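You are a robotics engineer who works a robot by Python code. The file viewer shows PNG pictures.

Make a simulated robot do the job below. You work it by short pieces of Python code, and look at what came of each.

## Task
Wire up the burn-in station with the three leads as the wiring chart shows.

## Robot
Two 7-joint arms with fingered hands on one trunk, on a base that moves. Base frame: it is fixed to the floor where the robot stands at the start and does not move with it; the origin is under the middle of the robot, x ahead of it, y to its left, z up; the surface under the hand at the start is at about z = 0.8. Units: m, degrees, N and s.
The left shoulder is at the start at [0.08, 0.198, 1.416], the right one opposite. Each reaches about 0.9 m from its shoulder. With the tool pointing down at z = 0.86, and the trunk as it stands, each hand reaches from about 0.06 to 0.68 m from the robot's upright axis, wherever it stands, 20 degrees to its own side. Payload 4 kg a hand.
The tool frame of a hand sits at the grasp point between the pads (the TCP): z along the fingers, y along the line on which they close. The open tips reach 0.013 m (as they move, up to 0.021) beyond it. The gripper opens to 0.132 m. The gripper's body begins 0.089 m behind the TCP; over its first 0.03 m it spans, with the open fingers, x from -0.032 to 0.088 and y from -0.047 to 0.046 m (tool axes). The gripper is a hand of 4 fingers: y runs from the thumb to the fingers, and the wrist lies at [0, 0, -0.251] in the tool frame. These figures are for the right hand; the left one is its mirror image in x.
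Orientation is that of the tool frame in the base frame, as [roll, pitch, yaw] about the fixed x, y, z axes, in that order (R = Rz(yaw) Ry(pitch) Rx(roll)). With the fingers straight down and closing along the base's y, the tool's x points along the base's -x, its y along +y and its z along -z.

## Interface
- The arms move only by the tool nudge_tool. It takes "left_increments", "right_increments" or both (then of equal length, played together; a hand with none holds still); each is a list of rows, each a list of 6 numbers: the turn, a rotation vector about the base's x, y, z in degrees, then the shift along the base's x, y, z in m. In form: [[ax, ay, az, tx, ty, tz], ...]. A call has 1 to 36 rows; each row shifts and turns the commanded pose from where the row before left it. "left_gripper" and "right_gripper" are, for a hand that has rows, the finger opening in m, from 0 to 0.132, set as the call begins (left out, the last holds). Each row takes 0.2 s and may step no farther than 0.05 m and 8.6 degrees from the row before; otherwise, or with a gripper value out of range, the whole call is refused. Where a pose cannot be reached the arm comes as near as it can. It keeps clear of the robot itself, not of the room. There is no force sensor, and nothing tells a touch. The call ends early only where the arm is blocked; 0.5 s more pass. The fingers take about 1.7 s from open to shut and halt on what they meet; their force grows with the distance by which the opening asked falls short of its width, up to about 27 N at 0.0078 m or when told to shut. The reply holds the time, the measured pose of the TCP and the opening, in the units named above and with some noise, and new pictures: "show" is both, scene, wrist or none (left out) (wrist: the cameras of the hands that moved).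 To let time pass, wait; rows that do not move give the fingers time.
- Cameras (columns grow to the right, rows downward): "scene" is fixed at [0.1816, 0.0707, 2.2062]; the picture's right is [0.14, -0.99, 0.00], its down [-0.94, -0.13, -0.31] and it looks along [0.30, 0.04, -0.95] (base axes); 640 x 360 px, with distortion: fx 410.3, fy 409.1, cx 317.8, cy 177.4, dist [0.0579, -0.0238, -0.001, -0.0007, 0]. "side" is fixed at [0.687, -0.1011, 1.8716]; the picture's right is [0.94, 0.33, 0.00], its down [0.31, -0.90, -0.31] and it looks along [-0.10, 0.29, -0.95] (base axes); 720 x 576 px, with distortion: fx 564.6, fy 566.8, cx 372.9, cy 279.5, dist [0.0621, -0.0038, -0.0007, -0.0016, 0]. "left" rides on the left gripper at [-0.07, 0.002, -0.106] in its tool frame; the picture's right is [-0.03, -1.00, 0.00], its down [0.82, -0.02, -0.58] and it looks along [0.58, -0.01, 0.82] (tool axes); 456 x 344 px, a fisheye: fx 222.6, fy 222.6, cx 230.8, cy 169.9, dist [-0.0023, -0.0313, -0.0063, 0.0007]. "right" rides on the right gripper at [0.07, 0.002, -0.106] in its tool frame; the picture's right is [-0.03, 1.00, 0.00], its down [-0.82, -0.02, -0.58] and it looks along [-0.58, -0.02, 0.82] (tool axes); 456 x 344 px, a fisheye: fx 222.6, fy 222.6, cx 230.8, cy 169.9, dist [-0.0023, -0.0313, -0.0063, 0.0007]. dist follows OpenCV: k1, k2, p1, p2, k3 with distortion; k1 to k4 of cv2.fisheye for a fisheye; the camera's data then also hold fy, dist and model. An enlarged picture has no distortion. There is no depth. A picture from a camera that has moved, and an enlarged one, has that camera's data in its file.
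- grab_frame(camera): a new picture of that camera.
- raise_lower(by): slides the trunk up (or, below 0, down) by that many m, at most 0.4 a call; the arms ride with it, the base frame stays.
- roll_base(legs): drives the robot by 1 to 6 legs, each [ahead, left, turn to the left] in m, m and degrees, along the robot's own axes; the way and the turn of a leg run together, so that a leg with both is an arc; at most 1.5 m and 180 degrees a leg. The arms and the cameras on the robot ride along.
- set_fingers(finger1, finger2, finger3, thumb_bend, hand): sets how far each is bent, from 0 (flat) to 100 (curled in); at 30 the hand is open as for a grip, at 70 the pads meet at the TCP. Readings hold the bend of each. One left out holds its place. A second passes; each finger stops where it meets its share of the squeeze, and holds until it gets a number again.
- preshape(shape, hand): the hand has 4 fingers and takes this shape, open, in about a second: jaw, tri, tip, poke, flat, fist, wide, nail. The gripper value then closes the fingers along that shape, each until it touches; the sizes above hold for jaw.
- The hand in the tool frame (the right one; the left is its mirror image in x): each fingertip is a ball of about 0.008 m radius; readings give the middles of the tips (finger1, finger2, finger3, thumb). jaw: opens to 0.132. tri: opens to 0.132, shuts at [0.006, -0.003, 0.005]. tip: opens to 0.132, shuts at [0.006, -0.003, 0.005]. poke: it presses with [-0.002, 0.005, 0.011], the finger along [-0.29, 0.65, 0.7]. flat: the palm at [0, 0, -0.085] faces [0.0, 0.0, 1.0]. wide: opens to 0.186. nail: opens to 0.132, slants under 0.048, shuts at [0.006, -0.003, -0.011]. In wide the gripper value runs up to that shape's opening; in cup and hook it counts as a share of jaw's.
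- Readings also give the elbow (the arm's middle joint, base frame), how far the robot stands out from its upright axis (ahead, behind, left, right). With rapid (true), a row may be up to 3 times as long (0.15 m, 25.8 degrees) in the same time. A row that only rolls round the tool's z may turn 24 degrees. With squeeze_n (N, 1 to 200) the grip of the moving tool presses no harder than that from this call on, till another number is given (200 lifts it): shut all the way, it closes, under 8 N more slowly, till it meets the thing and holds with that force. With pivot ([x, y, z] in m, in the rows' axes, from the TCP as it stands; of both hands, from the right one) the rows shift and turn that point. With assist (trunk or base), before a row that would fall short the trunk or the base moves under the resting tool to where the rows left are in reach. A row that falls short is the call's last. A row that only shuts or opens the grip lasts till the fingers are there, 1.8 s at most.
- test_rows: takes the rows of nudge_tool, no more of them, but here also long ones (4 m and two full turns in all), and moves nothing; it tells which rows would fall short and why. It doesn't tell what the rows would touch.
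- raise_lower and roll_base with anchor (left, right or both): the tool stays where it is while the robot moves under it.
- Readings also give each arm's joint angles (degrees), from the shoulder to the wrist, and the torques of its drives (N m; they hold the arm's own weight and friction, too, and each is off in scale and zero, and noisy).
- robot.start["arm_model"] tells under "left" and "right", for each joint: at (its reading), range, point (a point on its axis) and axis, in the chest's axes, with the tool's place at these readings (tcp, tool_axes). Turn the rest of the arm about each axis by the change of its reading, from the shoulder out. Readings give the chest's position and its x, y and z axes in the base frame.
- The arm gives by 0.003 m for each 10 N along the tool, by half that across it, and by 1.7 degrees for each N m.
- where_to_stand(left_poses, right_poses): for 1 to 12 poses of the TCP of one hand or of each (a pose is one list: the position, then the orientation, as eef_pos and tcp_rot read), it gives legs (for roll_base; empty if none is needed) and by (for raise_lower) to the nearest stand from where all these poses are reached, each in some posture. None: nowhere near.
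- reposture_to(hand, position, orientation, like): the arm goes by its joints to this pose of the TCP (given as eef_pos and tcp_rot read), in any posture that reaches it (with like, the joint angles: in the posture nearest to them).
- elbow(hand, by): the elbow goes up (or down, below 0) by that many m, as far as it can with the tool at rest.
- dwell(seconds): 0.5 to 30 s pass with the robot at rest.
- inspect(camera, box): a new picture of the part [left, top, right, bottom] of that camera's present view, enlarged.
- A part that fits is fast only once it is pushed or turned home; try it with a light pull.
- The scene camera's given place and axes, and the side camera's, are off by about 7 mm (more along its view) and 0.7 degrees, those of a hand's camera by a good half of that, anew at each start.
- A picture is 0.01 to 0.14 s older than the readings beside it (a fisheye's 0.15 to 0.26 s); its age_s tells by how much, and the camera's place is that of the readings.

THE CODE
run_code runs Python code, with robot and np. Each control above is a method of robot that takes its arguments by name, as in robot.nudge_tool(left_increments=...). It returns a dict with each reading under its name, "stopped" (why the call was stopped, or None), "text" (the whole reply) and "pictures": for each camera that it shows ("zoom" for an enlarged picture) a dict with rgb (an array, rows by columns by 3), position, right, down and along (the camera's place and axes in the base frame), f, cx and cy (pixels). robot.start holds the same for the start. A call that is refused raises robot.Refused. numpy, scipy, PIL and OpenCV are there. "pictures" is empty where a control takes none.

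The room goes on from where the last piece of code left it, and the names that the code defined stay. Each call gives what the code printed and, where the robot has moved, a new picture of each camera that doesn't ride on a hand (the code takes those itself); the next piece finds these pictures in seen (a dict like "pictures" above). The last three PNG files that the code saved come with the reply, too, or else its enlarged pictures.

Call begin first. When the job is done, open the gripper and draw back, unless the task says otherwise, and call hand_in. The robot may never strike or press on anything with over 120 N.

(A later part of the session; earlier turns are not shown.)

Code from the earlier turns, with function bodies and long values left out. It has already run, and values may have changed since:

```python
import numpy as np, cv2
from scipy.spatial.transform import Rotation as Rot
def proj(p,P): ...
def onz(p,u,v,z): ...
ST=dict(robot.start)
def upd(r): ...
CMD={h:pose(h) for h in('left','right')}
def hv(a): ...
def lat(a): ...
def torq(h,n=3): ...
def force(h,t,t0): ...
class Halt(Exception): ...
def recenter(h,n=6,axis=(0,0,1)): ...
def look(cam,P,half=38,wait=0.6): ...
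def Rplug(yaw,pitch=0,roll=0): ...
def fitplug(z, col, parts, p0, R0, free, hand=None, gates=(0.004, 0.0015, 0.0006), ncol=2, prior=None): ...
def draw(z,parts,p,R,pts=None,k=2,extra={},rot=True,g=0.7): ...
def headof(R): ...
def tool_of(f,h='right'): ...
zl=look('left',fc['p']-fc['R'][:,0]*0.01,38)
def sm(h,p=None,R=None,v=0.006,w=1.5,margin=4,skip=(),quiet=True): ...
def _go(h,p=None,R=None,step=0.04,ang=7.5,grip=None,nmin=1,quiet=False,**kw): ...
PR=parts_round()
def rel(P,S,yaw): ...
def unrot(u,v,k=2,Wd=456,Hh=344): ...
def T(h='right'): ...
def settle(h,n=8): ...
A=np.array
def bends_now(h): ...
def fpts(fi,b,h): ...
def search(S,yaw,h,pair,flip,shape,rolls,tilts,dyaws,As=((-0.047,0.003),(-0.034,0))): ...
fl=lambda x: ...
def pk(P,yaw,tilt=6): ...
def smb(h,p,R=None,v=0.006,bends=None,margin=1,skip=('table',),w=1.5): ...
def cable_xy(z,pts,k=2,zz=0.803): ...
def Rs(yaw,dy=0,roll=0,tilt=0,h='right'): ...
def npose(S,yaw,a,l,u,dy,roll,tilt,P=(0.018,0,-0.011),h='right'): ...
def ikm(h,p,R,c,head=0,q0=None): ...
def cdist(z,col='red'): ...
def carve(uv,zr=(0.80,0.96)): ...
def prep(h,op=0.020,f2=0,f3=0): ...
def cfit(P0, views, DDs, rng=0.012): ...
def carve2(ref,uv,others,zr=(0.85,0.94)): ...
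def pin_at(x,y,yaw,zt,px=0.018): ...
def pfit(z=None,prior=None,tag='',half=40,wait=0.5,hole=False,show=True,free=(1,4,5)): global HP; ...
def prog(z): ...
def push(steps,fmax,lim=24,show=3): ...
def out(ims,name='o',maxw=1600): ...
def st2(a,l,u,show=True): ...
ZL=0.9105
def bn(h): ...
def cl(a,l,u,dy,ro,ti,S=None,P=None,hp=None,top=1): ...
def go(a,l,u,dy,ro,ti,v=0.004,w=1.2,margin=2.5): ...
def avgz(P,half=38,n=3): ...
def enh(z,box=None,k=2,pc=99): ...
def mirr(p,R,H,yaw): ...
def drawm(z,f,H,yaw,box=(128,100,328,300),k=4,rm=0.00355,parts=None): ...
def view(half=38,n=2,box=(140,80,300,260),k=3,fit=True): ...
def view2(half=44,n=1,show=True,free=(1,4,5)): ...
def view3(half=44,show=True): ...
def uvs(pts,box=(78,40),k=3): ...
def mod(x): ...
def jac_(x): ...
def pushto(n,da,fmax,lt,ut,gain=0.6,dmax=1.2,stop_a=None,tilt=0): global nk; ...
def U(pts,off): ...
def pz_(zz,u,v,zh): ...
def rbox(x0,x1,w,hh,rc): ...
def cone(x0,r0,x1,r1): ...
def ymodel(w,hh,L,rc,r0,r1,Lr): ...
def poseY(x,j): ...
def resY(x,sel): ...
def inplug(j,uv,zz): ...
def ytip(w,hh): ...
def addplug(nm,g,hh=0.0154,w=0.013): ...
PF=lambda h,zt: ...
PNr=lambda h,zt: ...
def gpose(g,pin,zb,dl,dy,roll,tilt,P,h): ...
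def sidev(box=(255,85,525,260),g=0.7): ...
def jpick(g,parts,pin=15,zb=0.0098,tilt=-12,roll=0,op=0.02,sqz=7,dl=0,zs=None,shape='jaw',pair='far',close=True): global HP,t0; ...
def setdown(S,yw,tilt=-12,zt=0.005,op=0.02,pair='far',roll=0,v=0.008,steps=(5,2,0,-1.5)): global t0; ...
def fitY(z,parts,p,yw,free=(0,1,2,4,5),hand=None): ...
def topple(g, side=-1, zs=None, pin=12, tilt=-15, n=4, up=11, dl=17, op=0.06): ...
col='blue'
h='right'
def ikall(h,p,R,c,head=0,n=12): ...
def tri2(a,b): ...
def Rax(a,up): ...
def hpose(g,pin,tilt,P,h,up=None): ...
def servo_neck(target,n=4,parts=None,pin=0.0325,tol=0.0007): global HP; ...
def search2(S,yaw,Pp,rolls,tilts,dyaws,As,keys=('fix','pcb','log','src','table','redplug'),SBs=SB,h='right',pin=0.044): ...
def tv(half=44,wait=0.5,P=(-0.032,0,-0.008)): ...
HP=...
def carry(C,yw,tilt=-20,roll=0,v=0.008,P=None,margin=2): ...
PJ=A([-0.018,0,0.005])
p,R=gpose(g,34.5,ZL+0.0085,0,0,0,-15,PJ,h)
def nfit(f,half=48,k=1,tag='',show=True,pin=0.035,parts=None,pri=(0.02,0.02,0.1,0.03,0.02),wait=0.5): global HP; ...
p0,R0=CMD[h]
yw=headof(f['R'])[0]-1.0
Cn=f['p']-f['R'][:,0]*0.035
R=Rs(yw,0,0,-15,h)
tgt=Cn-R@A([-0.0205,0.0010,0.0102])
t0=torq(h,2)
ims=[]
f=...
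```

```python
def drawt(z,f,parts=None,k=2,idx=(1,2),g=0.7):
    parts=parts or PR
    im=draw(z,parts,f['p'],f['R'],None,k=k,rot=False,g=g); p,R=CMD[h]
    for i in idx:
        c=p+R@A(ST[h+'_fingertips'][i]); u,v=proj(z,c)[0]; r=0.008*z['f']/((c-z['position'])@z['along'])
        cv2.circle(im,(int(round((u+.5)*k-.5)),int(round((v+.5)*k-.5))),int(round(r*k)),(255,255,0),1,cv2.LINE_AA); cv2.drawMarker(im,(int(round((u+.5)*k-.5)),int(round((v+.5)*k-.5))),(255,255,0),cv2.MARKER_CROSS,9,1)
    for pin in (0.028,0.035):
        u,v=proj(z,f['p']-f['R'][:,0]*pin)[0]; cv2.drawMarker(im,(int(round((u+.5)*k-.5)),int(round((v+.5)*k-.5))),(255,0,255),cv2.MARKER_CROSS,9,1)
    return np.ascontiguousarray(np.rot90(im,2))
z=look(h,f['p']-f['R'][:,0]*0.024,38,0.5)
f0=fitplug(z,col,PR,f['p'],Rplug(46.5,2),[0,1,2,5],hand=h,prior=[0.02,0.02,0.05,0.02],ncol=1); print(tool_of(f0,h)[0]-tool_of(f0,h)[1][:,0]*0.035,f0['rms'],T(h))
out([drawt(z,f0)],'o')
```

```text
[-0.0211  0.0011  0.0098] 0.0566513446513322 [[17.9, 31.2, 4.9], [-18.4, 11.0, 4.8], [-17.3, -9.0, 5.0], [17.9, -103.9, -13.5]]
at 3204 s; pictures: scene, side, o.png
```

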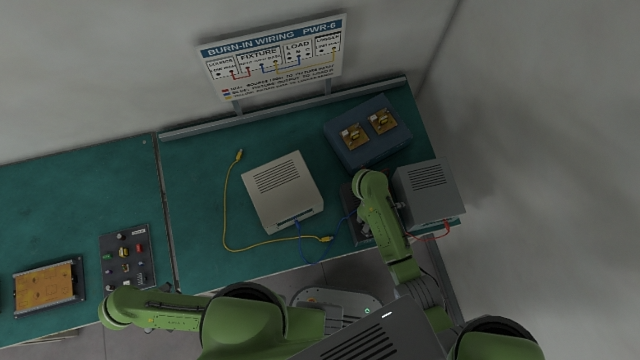

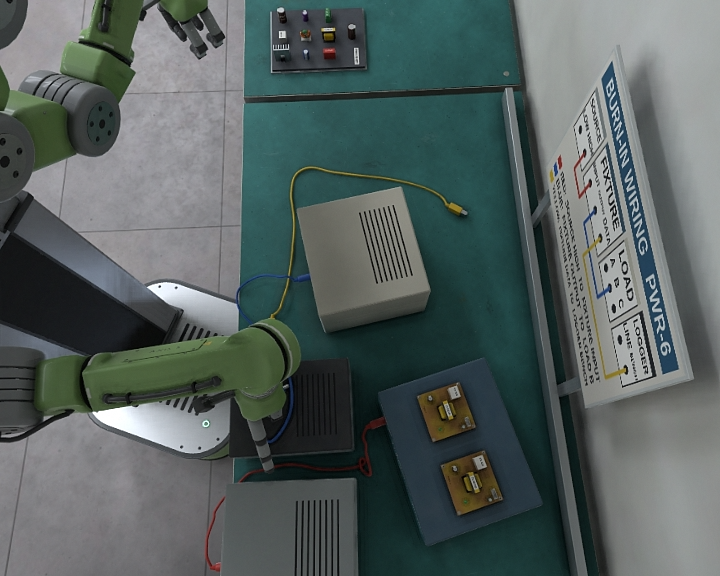

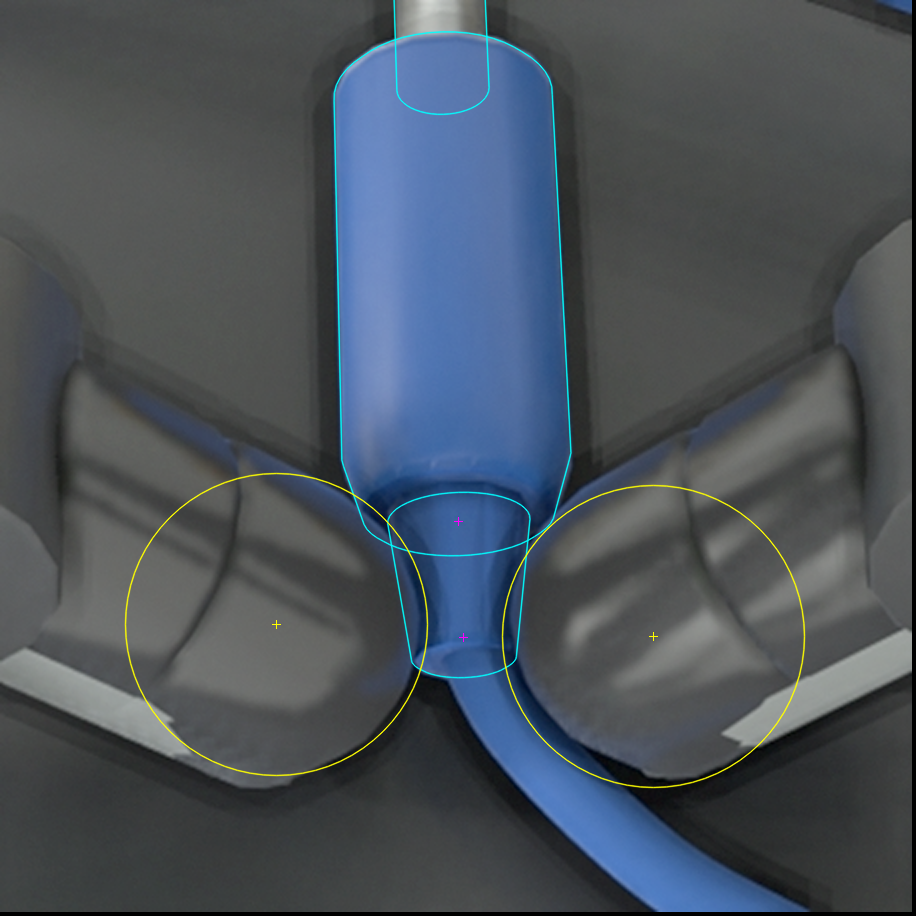

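```python
ims=[]
def nfit(f,half=40,k=1,tag='',show=True,pin=0.035,parts=None,pri=(0.02,0.02,0.1,0.03,0.02),wait=0.5,ncol=1):
    global HP,zl
    parts=parts or PR
    z=look(h,f['p']-f['R'][:,0]*0.018,half,wait); best=None; zl=z
    for dp in (0,-10,10,20):
        R0=f['R']@Rot.from_euler('y',dp,degrees=True).as_matrix(); p0=f['p']-f['R'][:,0]*0.025+R0[:,0]*0.025
        try: q=fitplug(z,col,parts,p0,R0,[0,1,2,4,5],hand=h,prior=list(pri),ncol=ncol)
        except Exception: continue
        sc=q['n']*(1-min(q['rms'],0.45)/0.5)
        if best is None or sc>best[0]*1.02: best=(sc,q)
    f=best[1]; HP=tool_of(f,h); a=HP[1][:,0]
    print(tag,'neck in tool',np.round((HP[0]-a*pin)*1000,1),'pitch in tool %.1f yaw %.1f'%(np.degrees(-np.arcsin(a[2])),np.degrees(np.arctan2(a[1],abs(a[0])))),'world',np.round(headof(f['R']),1),f['n'],round(f['rms'],2),[t[1:] for t in T(h)[1:3]])
    if show: ims.append(drawt(z,f,parts,k=k))
    return f
upd(robot.set_fingers(finger2=66,finger3=66,hand='right')); settle(h)
p0,R0=CMD[h]; _go(h,p0+[0,0,0.001],R0,nmin=2,quiet=True); _go(h,p0+hv(46)*0.0023+lat(46)*-0.0005+[0,0,0.001],R0,nmin=2,quiet=True); _go(h,p0+hv(46)*0.0023+lat(46)*-0.0005+[0,0,-0.0002],R0,nmin=2,quiet=True)
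f=nfit(f0)
for b in (69.5,70,70.3):
    upd(robot.set_fingers(finger2=b,finger3=b,hand='right')); settle(h); f=nfit(f); print(ST['right_bend'],np.round(force(h,torq(h,1),t0),1))
    t=T(h)
    if t[1][1]-t[2][1]<19: break
out(ims,'o',1900)
```

```text
neck in tool [-18.5   1.2  11.2] pitch in tool 18.0 yaw 0.8 world [46.4  3. ] 364 0.08 [[14.2, 5.0], [-12.2, 4.9]]
 neck in tool [-18.1   1.3  11.1] pitch in tool 17.9 yaw 0.9 world [46.5  2.9] 361 0.08 [[14.2, 5.0], [-12.2, 4.9]]
[56.0, 67.0, 67.0, 18.0] [-1.2 -0.6 -2.4]
 neck in tool [-17.9   1.3  10.9] pitch in tool 17.6 yaw 0.9 world [46.5  2.6] 380 0.09 [[14.2, 5.0], [-12.8, 4.8]]
[56.0, 67.0, 68.0, 18.0] [-1.5 -0.8 -2.1]
 neck in tool [-17.9   1.3  10.8] pitch in tool 17.6 yaw 0.9 world [46.5  2.6] 379 0.09 [[14.2, 5.0], [-12.8, 4.8]]
[56.0, 67.0, 68.0, 18.0] [-1.8 -1.  -1.9]
at 3219 s; pictures: scene, side, o.png
```

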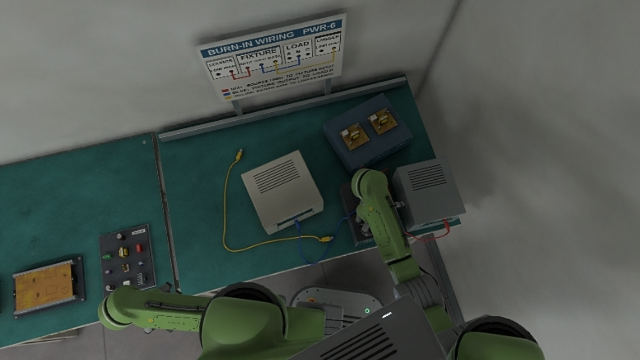

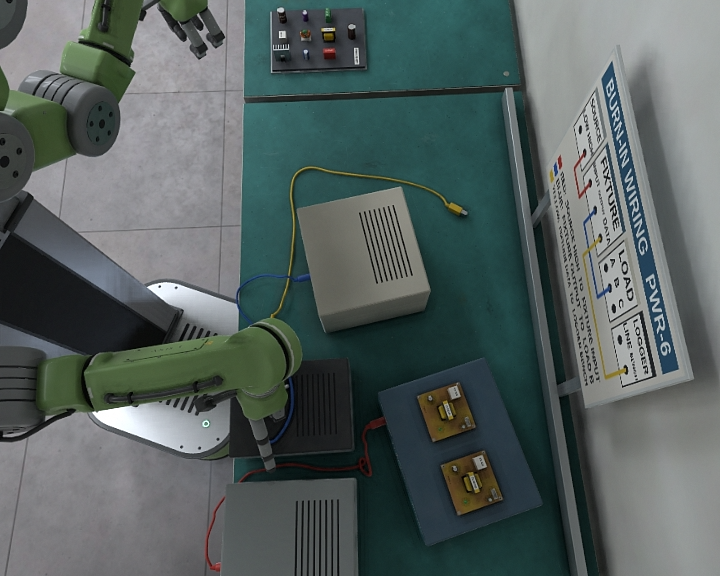

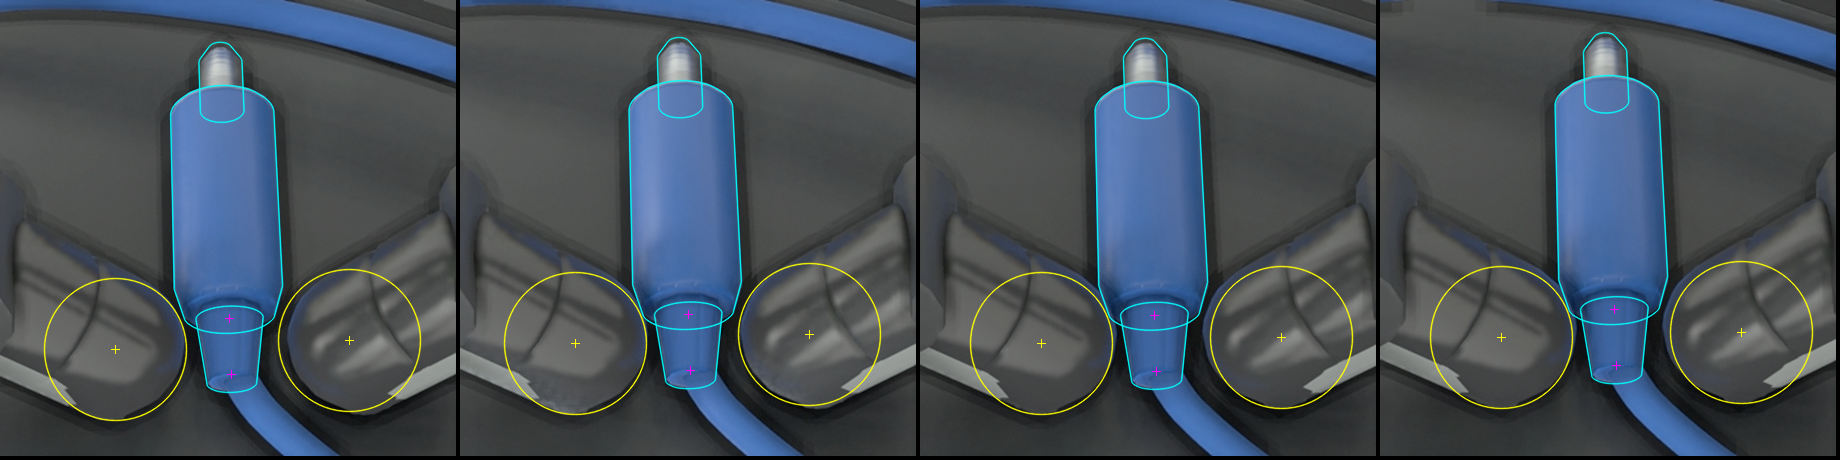

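```python
ims=[]
p0,R0=CMD[h]; _go(h,p0-hv(46)*0.0006+[0,0,0.0008],R0,nmin=2,quiet=True); settle(h); f=nfit(f); print(np.round(force(h,torq(h,1),t0),1))
for b in (69.5,70):
    upd(robot.set_fingers(finger2=b,finger3=b,hand='right')); settle(h); f=nfit(f); print(ST['right_bend'],np.round(force(h,torq(h,1),t0),1))
    t=T(h)
    if t[1][1]-t[2][1]<19.5: break
out(ims,'o',1900)
```

```text
neck in tool [-18.5   0.8  11.1] pitch in tool 18.6 yaw 0.9 world [46.5  3.6] 372 0.1 [[13.6, 5.3], [-12.8, 4.8]]
[-2.2 -1.2 -0.8]
 neck in tool [-18.9   0.6  11.3] pitch in tool 18.4 yaw 0.8 world [46.4  3.4] 329 0.05 [[10.9, 5.5], [-9.9, 4.5]]
[56.0, 68.0, 69.0, 18.0] [-1.7 -1.  -1.3]
 neck in tool [-18.9   0.6  11.2] pitch in tool 18.2 yaw 0.8 world [46.4  3.2] 329 0.05 [[10.9, 5.5], [-9.9, 4.5]]
[56.0, 68.0, 69.0, 18.0] [-1.8 -1.  -1.3]
at 3229 s; pictures: scene, side, o.png
```

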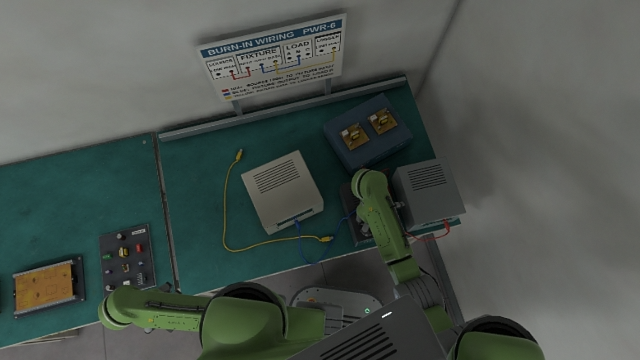

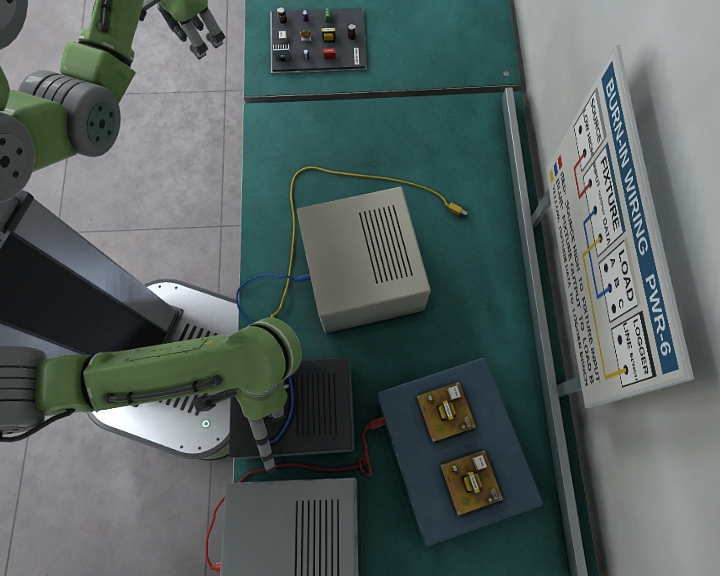

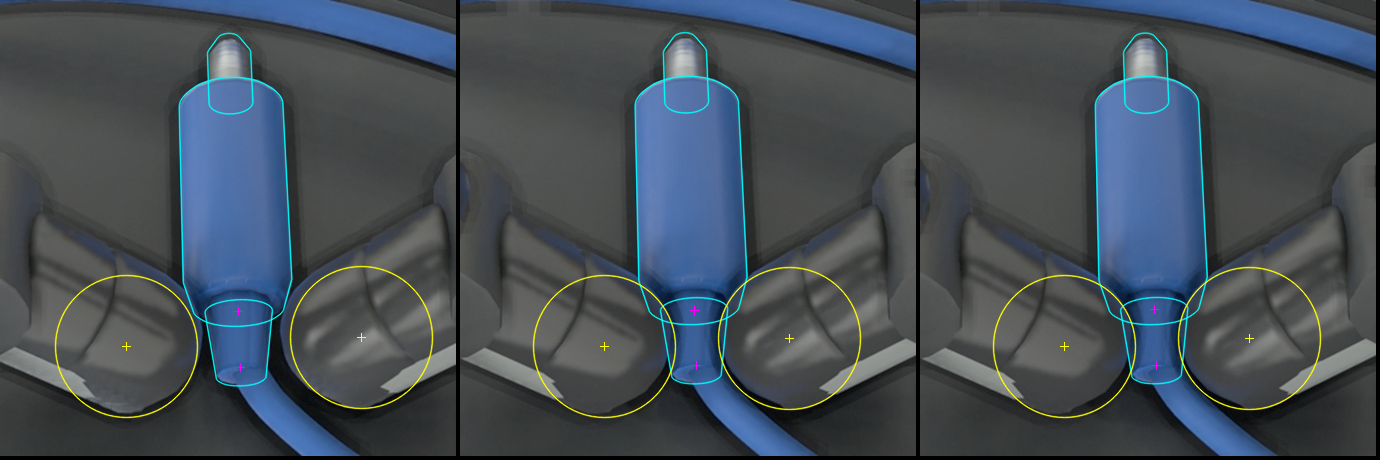

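```python
ims=[]
upd(robot.nudge_tool(right_increments=[[0]*6],squeeze_n=7))
upd(robot.set_fingers(finger2=70,finger3=70,hand='right')); settle(h); f=nfit(f,tag='sq7')
p0,R0=CMD[h]; sm(h,p0+[0,0,0.004],v=0.002,margin=-5); f['p']=f['p']+[0,0,0.004]; f=nfit(f,tag='up4')
sm(h,p0+[0,0,0.014],v=0.003,margin=-5); f['p']=f['p']+[0,0,0.010]; f=nfit(f,tag='up14',wait=1.5)
f=nfit(f,tag='wait',wait=5)
out(ims,'o',1900)
```

```text
sq7 neck in tool [-19.    0.2  11.7] pitch in tool 18.8 yaw 0.2 world [45.8  3.8] 327 0.05 [[10.3, 5.7], [-9.6, 5.9]]
up4 neck in tool [-19.3   1.1  14. ] pitch in tool 18.8 yaw -1.6 world [44.1  3.8] 306 0.05 [[10.3, 5.7], [-9.9, 8.0]]
up14 neck in tool [-22.6   1.7  24.8] pitch in tool 21.0 yaw -1.1 world [44.6  6. ] 224 0.05 [[8.8, 5.3], [-7.3, 7.4]]
wait neck in tool [-22.8   1.6  25. ] pitch in tool 21.0 yaw -1.0 world [44.7  6. ] 224 0.05 [[8.8, 5.3], [-7.3, 7.4]]
at 3243 s; pictures: scene, side, o.png
```

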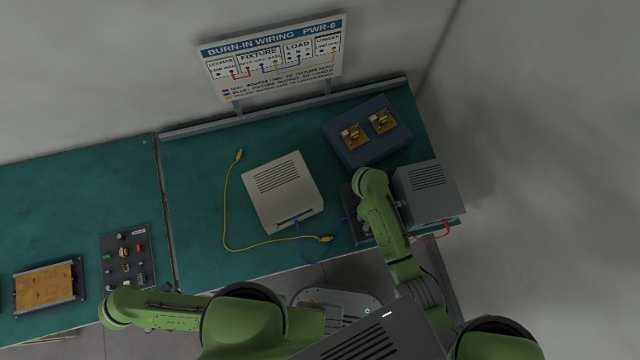

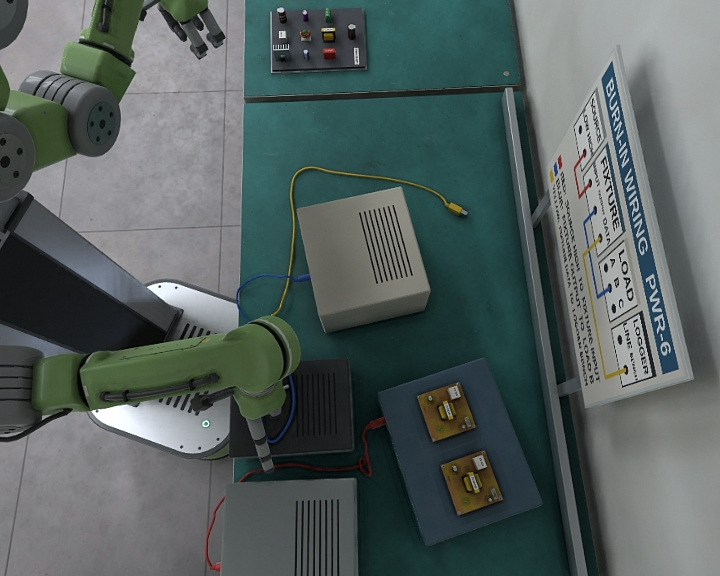

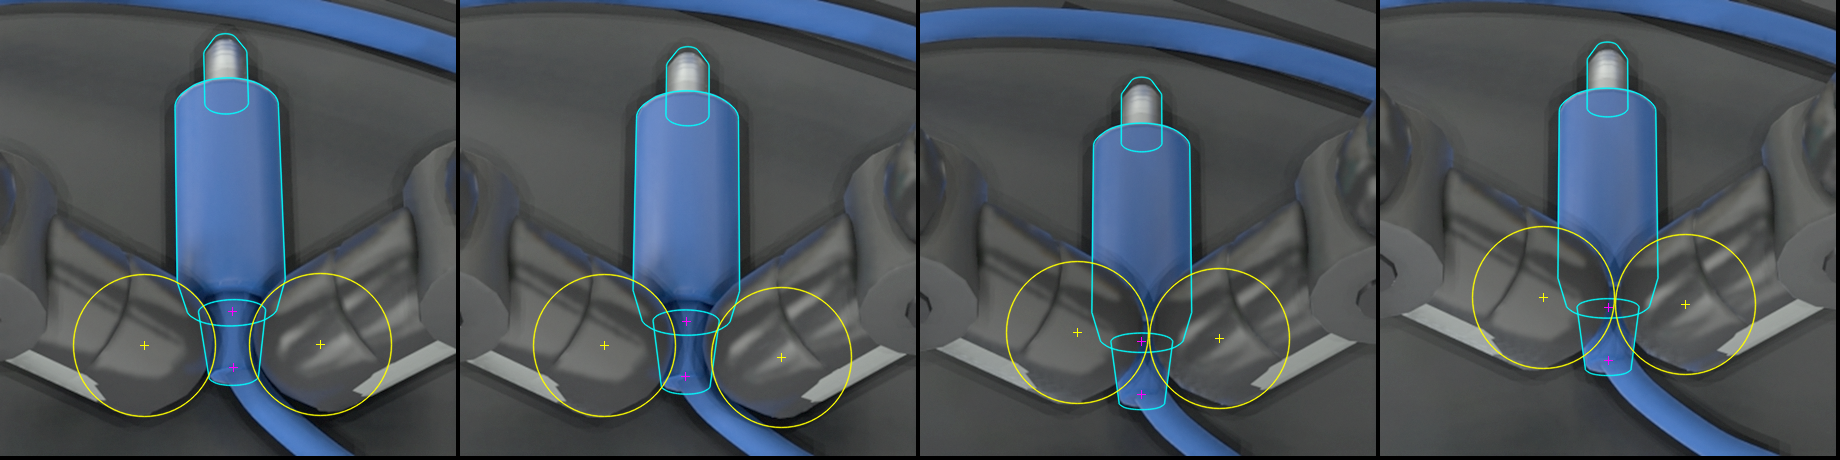

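```python
ims=[]
sm(h,CMD[h][0]+[0,0,0.02],v=0.006,margin=-5); f['p']=f['p']
upd(robot.preshape(shape='nail',hand='right')); upd(robot.nudge_tool(right_increments=[[0]*6],right_gripper=0.022,squeeze_n=200)); print(settle(h))
g=dict(p=f['p'].copy(),R=Rplug(44.7)); g['p'][2]=ZL+0.0065
try:
    r=jpick(g,PR,pin=15,zb=0.0085,tilt=-14,op=0.022,sqz=5,zs=ZL,shape='nail',close=False)
except Halt as e: print('HALT',e)
f=nfit(g,pin=0.015); print(np.round(force(h,torq(h,1),t0),1),T(h))
out(ims,'o',1900)
```

```text
[[18.4, 18.8, -9.6], [-18.0, 18.8, -9.7], [-17.8, -18.2, -10.3], [18.1, -19.5, -10.9]]
recenter [ 1.1 -0.6 -0.6] [-0.05 -0.36 -0.15] sd [0.6 0.8 0.4]
[ 0.5005 -0.0261  0.9165] [44.4  3.5] 492 0.08
[ 0.8  0.5 -1.3]
  in tool: front mm [-33.53   0.9  -12.08] axis [-0.962  0.002 -0.275] pitch(up+) 15.9 n 419 rms 0.08
 neck in tool [-19.3   0.9  -7.8] pitch in tool 15.4 yaw 0.1 world [44.4  1.4] 501 0.09 [[19.2, -11.1], [-18.8, -10.5]]
[ 0.1  0.4 -0.8] [[18.4, 18.8, -9.6], [-18.5, 19.2, -11.1], [-17.7, -18.8, -10.5], [18.1, -19.5, -10.9]]
at 3260 s; pictures: scene, side, o.png
```

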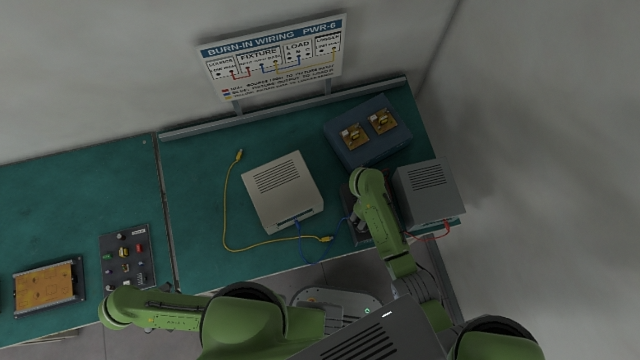

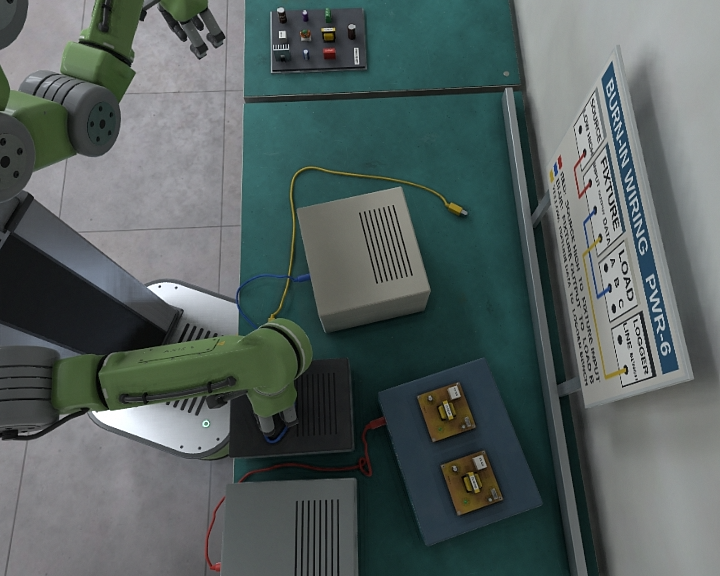

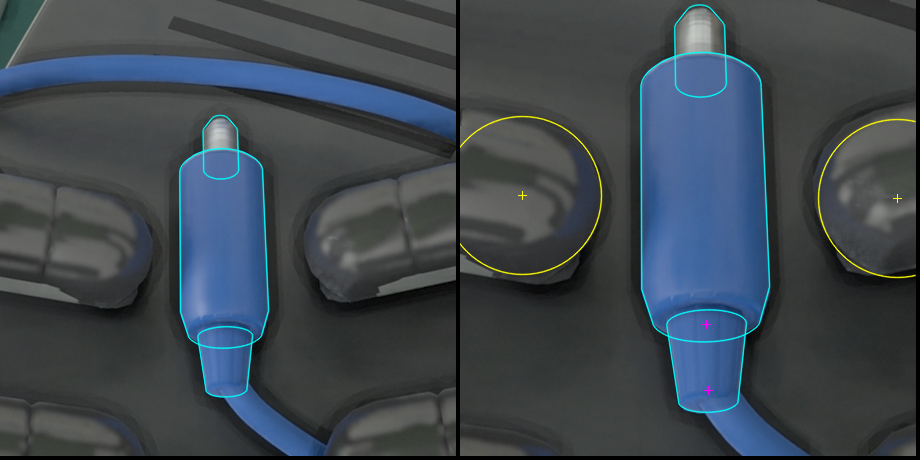

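```python
ims=[]
upd(robot.nudge_tool(right_increments=[[0]*6],right_gripper=0.0,squeeze_n=5)); print(settle(h)); f=nfit(f,pin=0.015,tag='shut')
p0,R0=CMD[h]; sm(h,p0+[0,0,0.010],v=0.003,margin=-5); f['p']=f['p']+[0,0,0.010]; f=nfit(f,pin=0.015,tag='up',half=64,k=2)
out(ims,'o',1900)
```

```text
[[18.1, 4.3, -11.5], [-18.5, 12.8, -10.8], [-18.5, -13.3, -10.4], [18.0, -7.9, -10.9]]
shut neck in tool [-19.2  -0.3  -8.5] pitch in tool 14.6 yaw -0.2 world [44.2  0.6] 300 0.12 [[12.8, -10.8], [-13.3, -10.4]]
up neck in tool [-19.   -0.3  -8.6] pitch in tool 15.3 yaw -0.2 world [44.2  1.3] 177 0.13 [[12.8, -10.8], [-13.3, -10.4]]
at 3266 s; pictures: scene, side, o.png
```

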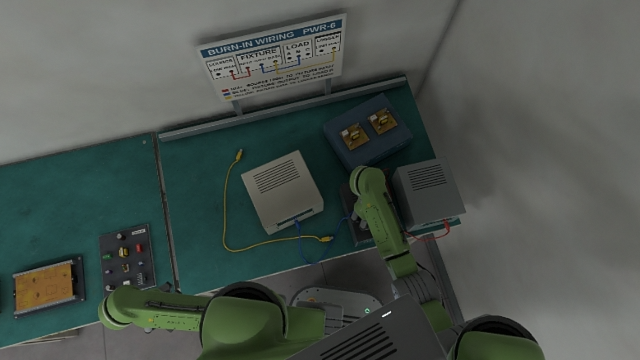

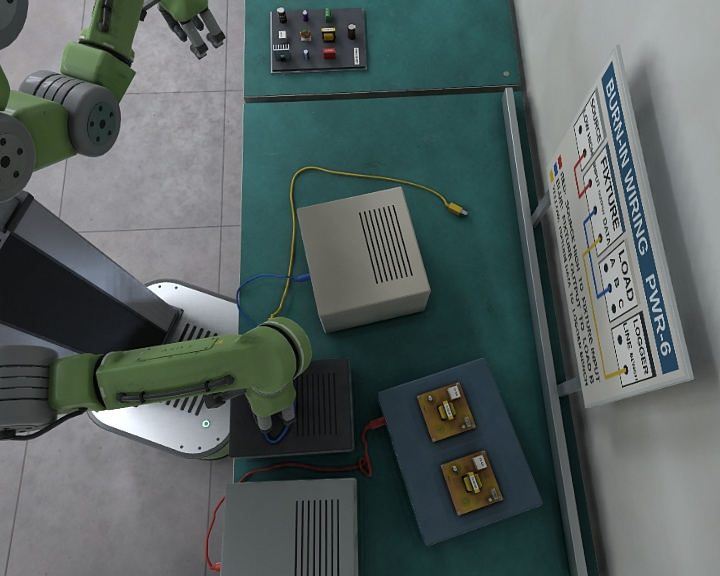

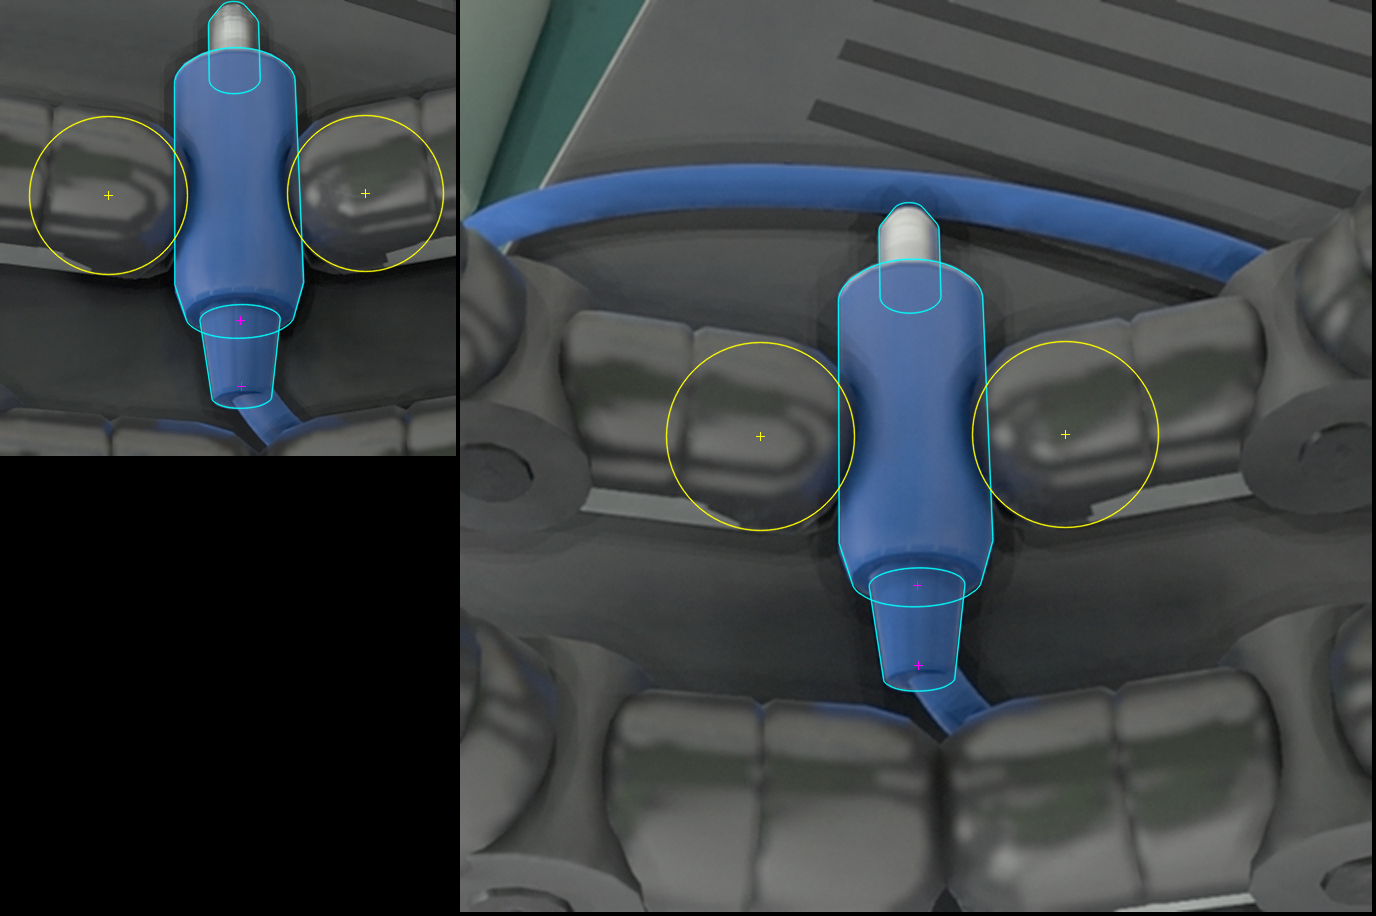

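```python
ims=[]
CA=onz(zl,*unrot(450,195,2,456,456),ZL+0.0023); print(CA,rel(CA,f['p'],44))
PNl=A([-0.018,0,-0.011])
Ct=CA+hv(44)*0.0105; Ct[2]=ZL+0.020
carry(Ct,44,tilt=-24,P=PNl,v=0.005); recenter(h,2)
fq=dict(p=CMD[h][0]+CMD[h][1]@HP[0],R=CMD[h][1]@HP[1]); f=nfit(fq,pin=0.015,half=64,k=2)
out(ims,'o',1900)
```

```text
[ 0.517  -0.0112  0.9128] [ 21.83   0.39 -14.02]
recenter [-0.7  0.2 -0.6] [0.17 0.02 0.04] sd [0.1 0.6 0.1]
 neck in tool [-18.3  -0.2  -9.5] pitch in tool 11.2 yaw -0.2 world [ 43.8 -12.8] 143 0.17 [[12.8, -10.8], [-13.3, -10.4]]
at 3272 s; pictures: scene, side, o.png
```

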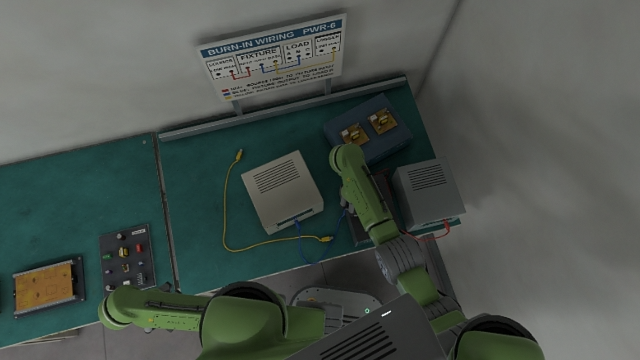

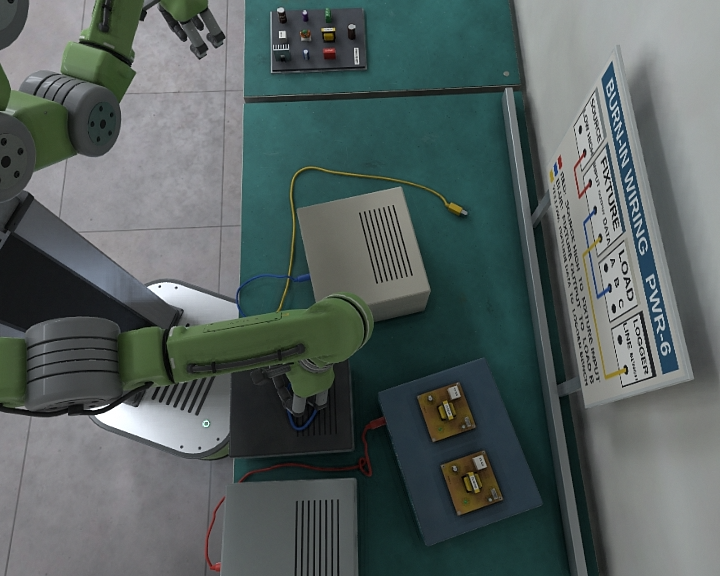

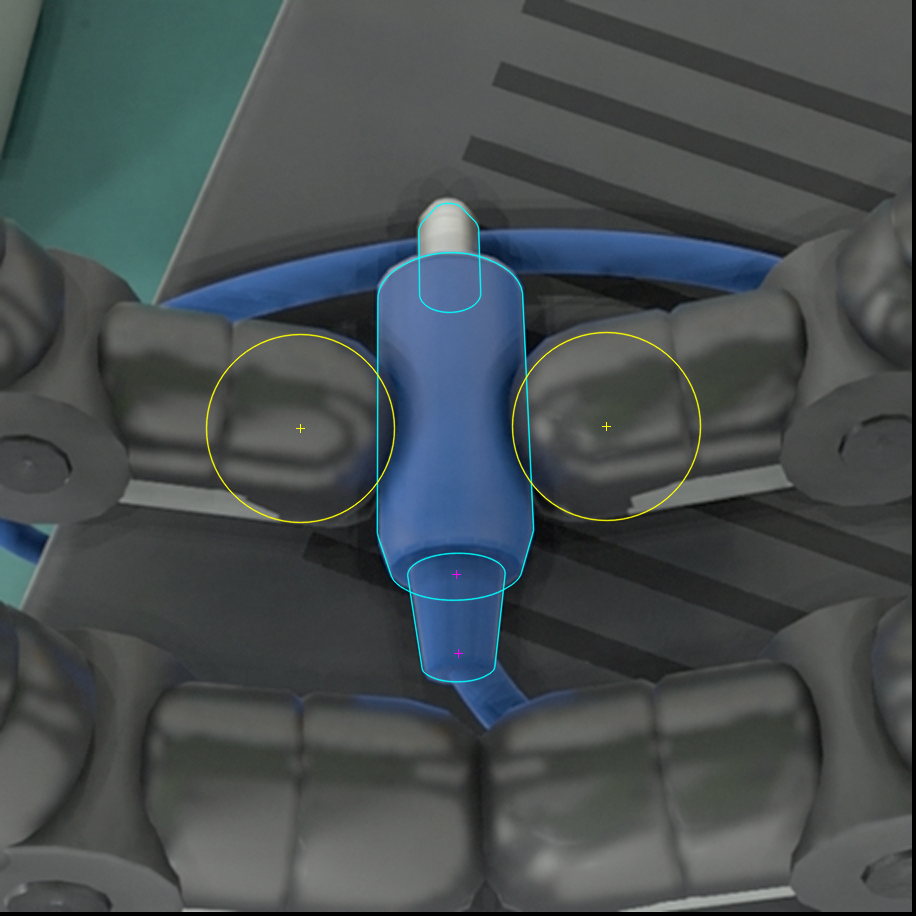

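```python
ims=[]
Ct=Ct+hv(0)*0.032+[0,0,0.002]
carry(Ct,44,tilt=-24,P=PNl,v=0.005)
fq=dict(p=CMD[h][0]+CMD[h][1]@HP[0],R=CMD[h][1]@HP[1]); f=nfit(fq,pin=0.015,half=80,k=2)
ims.append(sidev((220,330,400,480)))
out(ims,'o',1900)
```

```text
neck in tool [-18.7  -0.3  -8.8] pitch in tool 16.4 yaw -0.3 world [43.7 -7.6] 112 0.17 [[12.8, -10.8], [-13.3, -10.4]]
at 3276 s; pictures: scene, side, o.png
```

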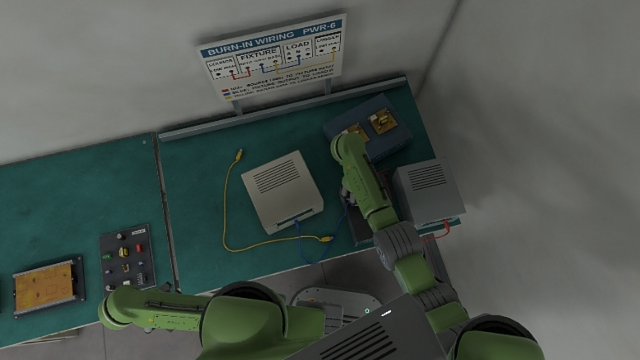

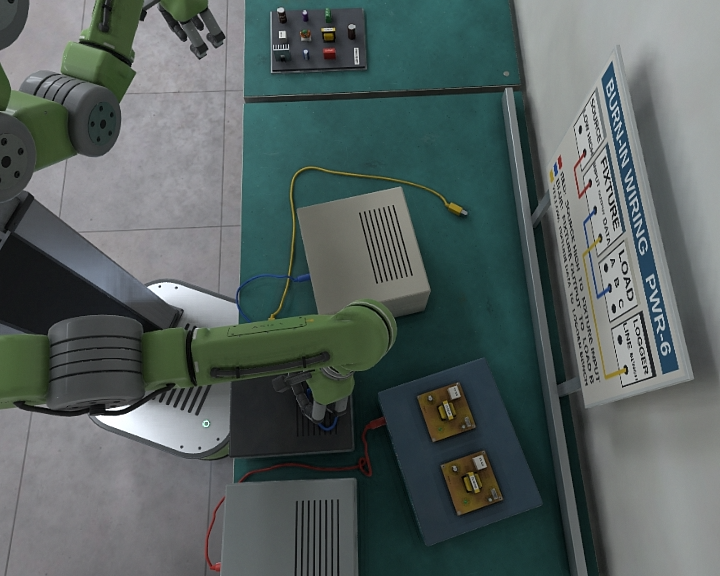

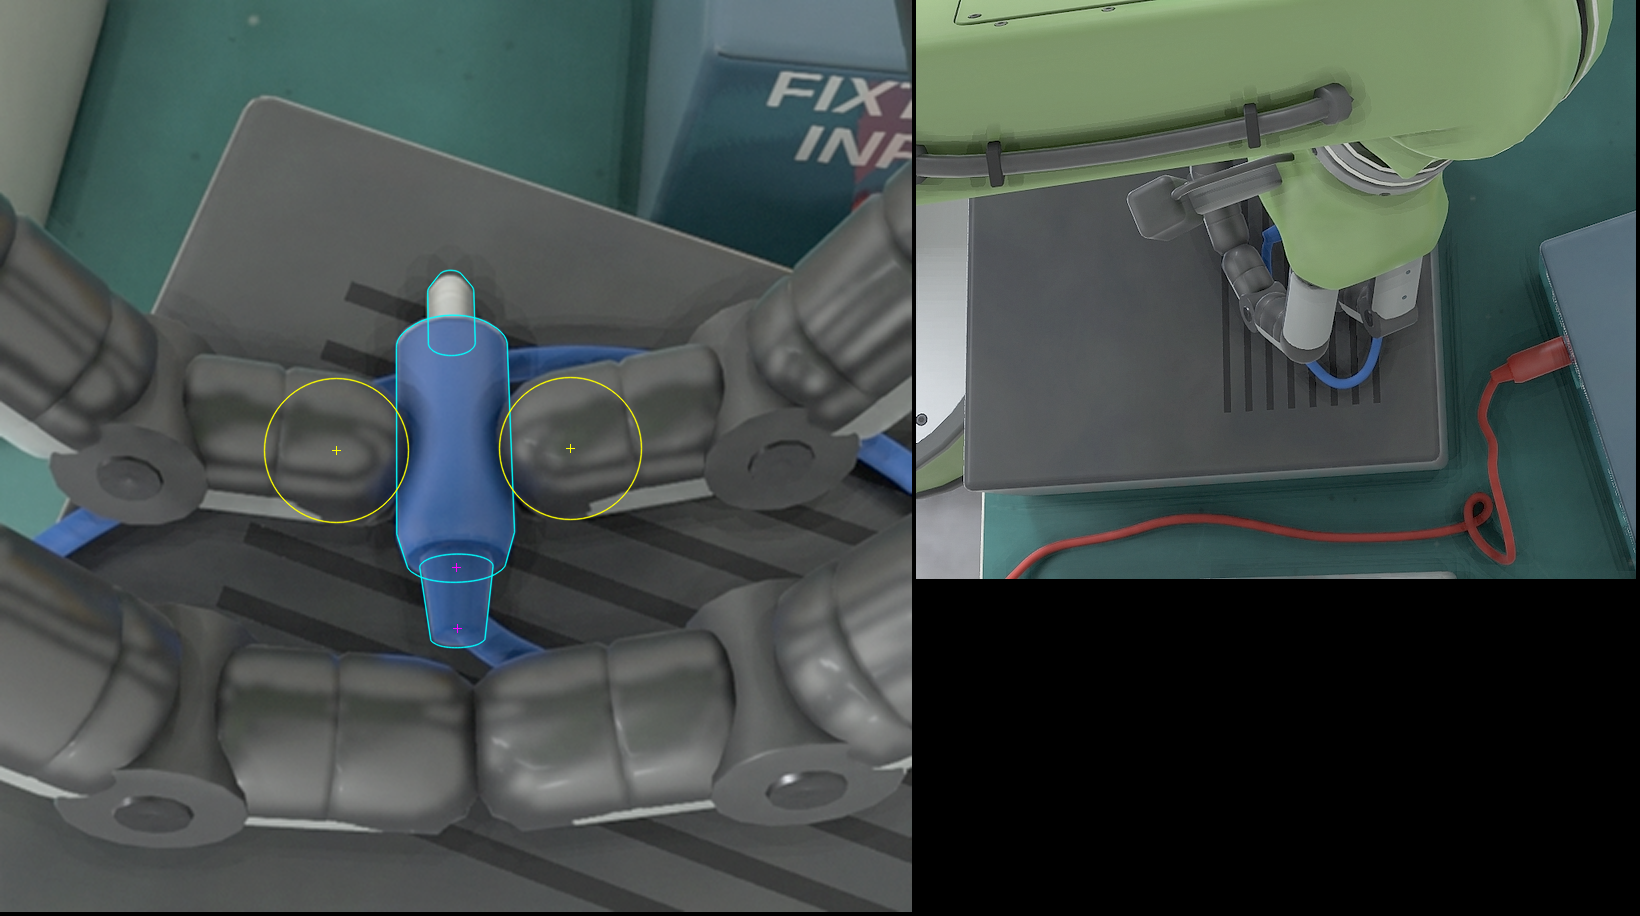

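```python
ims=[]
Ct2=A([0.567,-0.030,ZL+0.022])
carry(Ct2,15,tilt=-24,P=PNl,v=0.005)
fq=dict(p=CMD[h][0]+CMD[h][1]@HP[0],R=CMD[h][1]@HP[1]); f=nfit(fq,pin=0.015,half=80,k=2)
ims.append(sidev((220,330,400,480)))
out(ims,'o',1900); print(ST['right_joint angles'])
```

```text
neck in tool [-19.1  -0.3  -8. ] pitch in tool 20.3 yaw -0.2 world [14.8 -3.7] 130 0.12 [[12.8, -10.8], [-13.3, -10.4]]
[-21.3, 28.6, 27.9, 28.6, 128.4, 140.6, 41.6]
at 3280 s; pictures: scene, side, o.png
```

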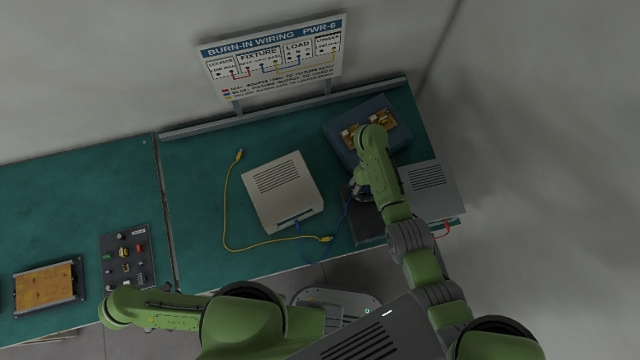

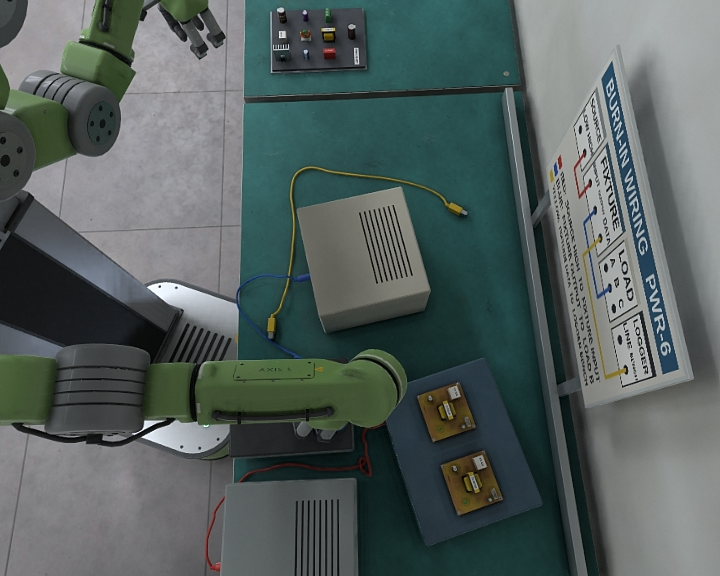

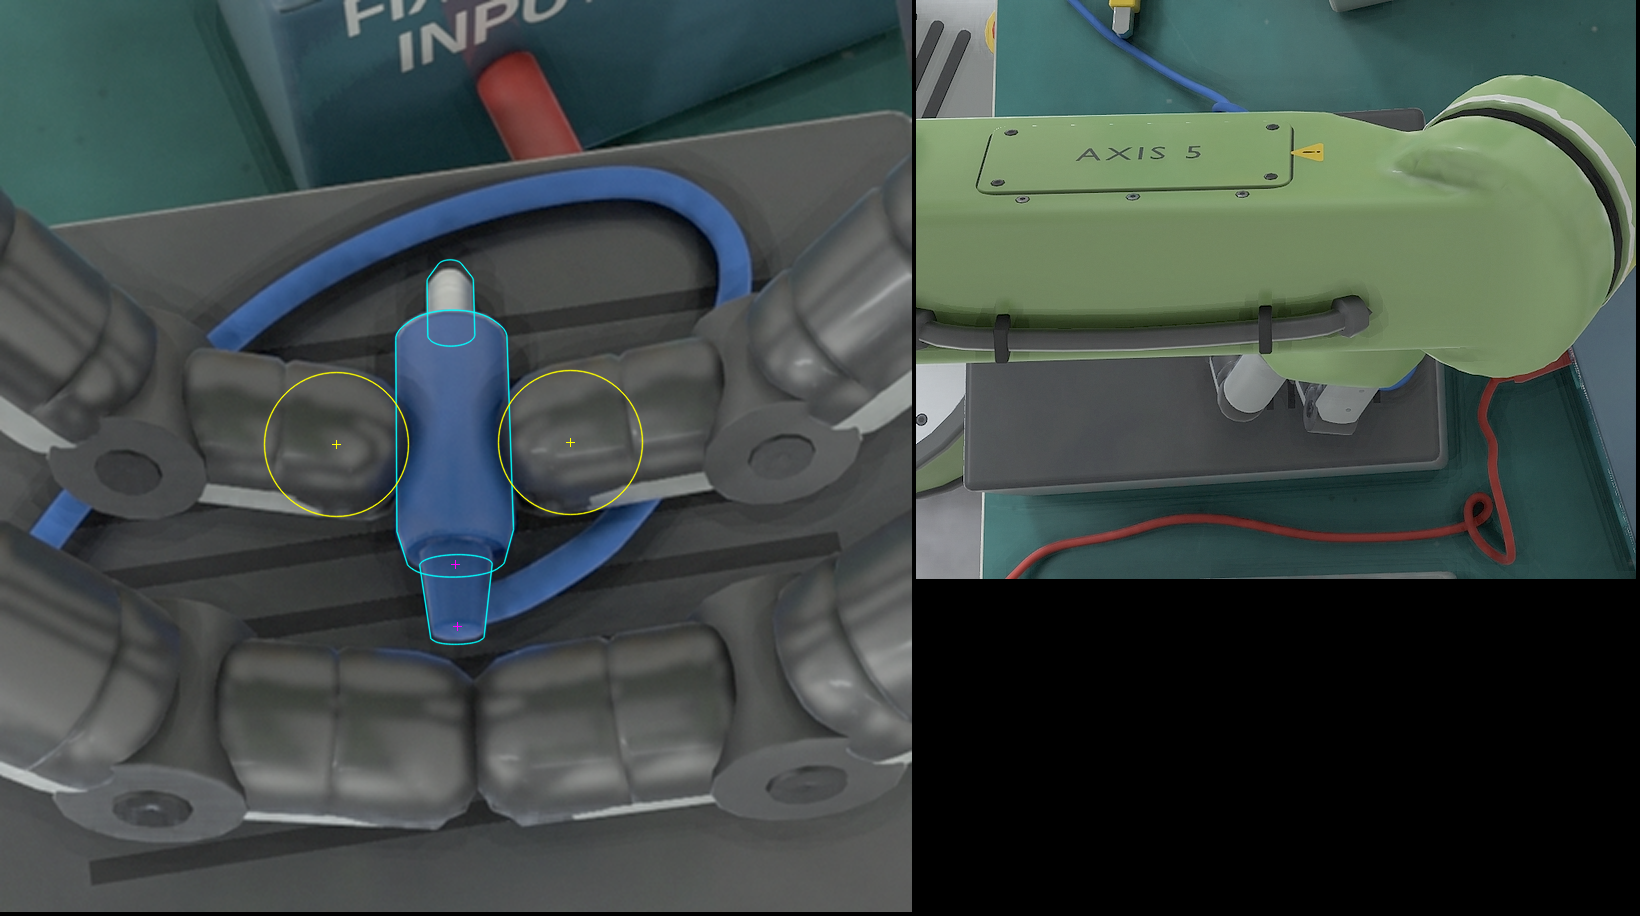

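```python
ims=[]
carry([0.50,-0.06,ZL+0.035],42,tilt=-18,P=PNl); carry([0.460,-0.070,ZL+0.028],42,tilt=-15,P=PNl)
carry([0.468,-0.060,ZL+0.017],42,tilt=-15,P=PNl); carry([0.490,-0.040,ZL+0.017],42,tilt=-15,P=PNl)
fq=dict(p=CMD[h][0]+CMD[h][1]@HP[0],R=CMD[h][1]@HP[1]); f=nfit(fq,pin=0.015,half=80,k=2)
ims.append(sidev((220,330,400,480)))
out(ims,'o',1900)
```

```text
neck in tool [-18.6  -0.3  -8.9] pitch in tool 15.0 yaw -0.2 world [41.8  0. ] 134 0.15 [[12.8, -10.8], [-13.3, -10.4]]
at 3291 s; pictures: scene, side, o.png
```

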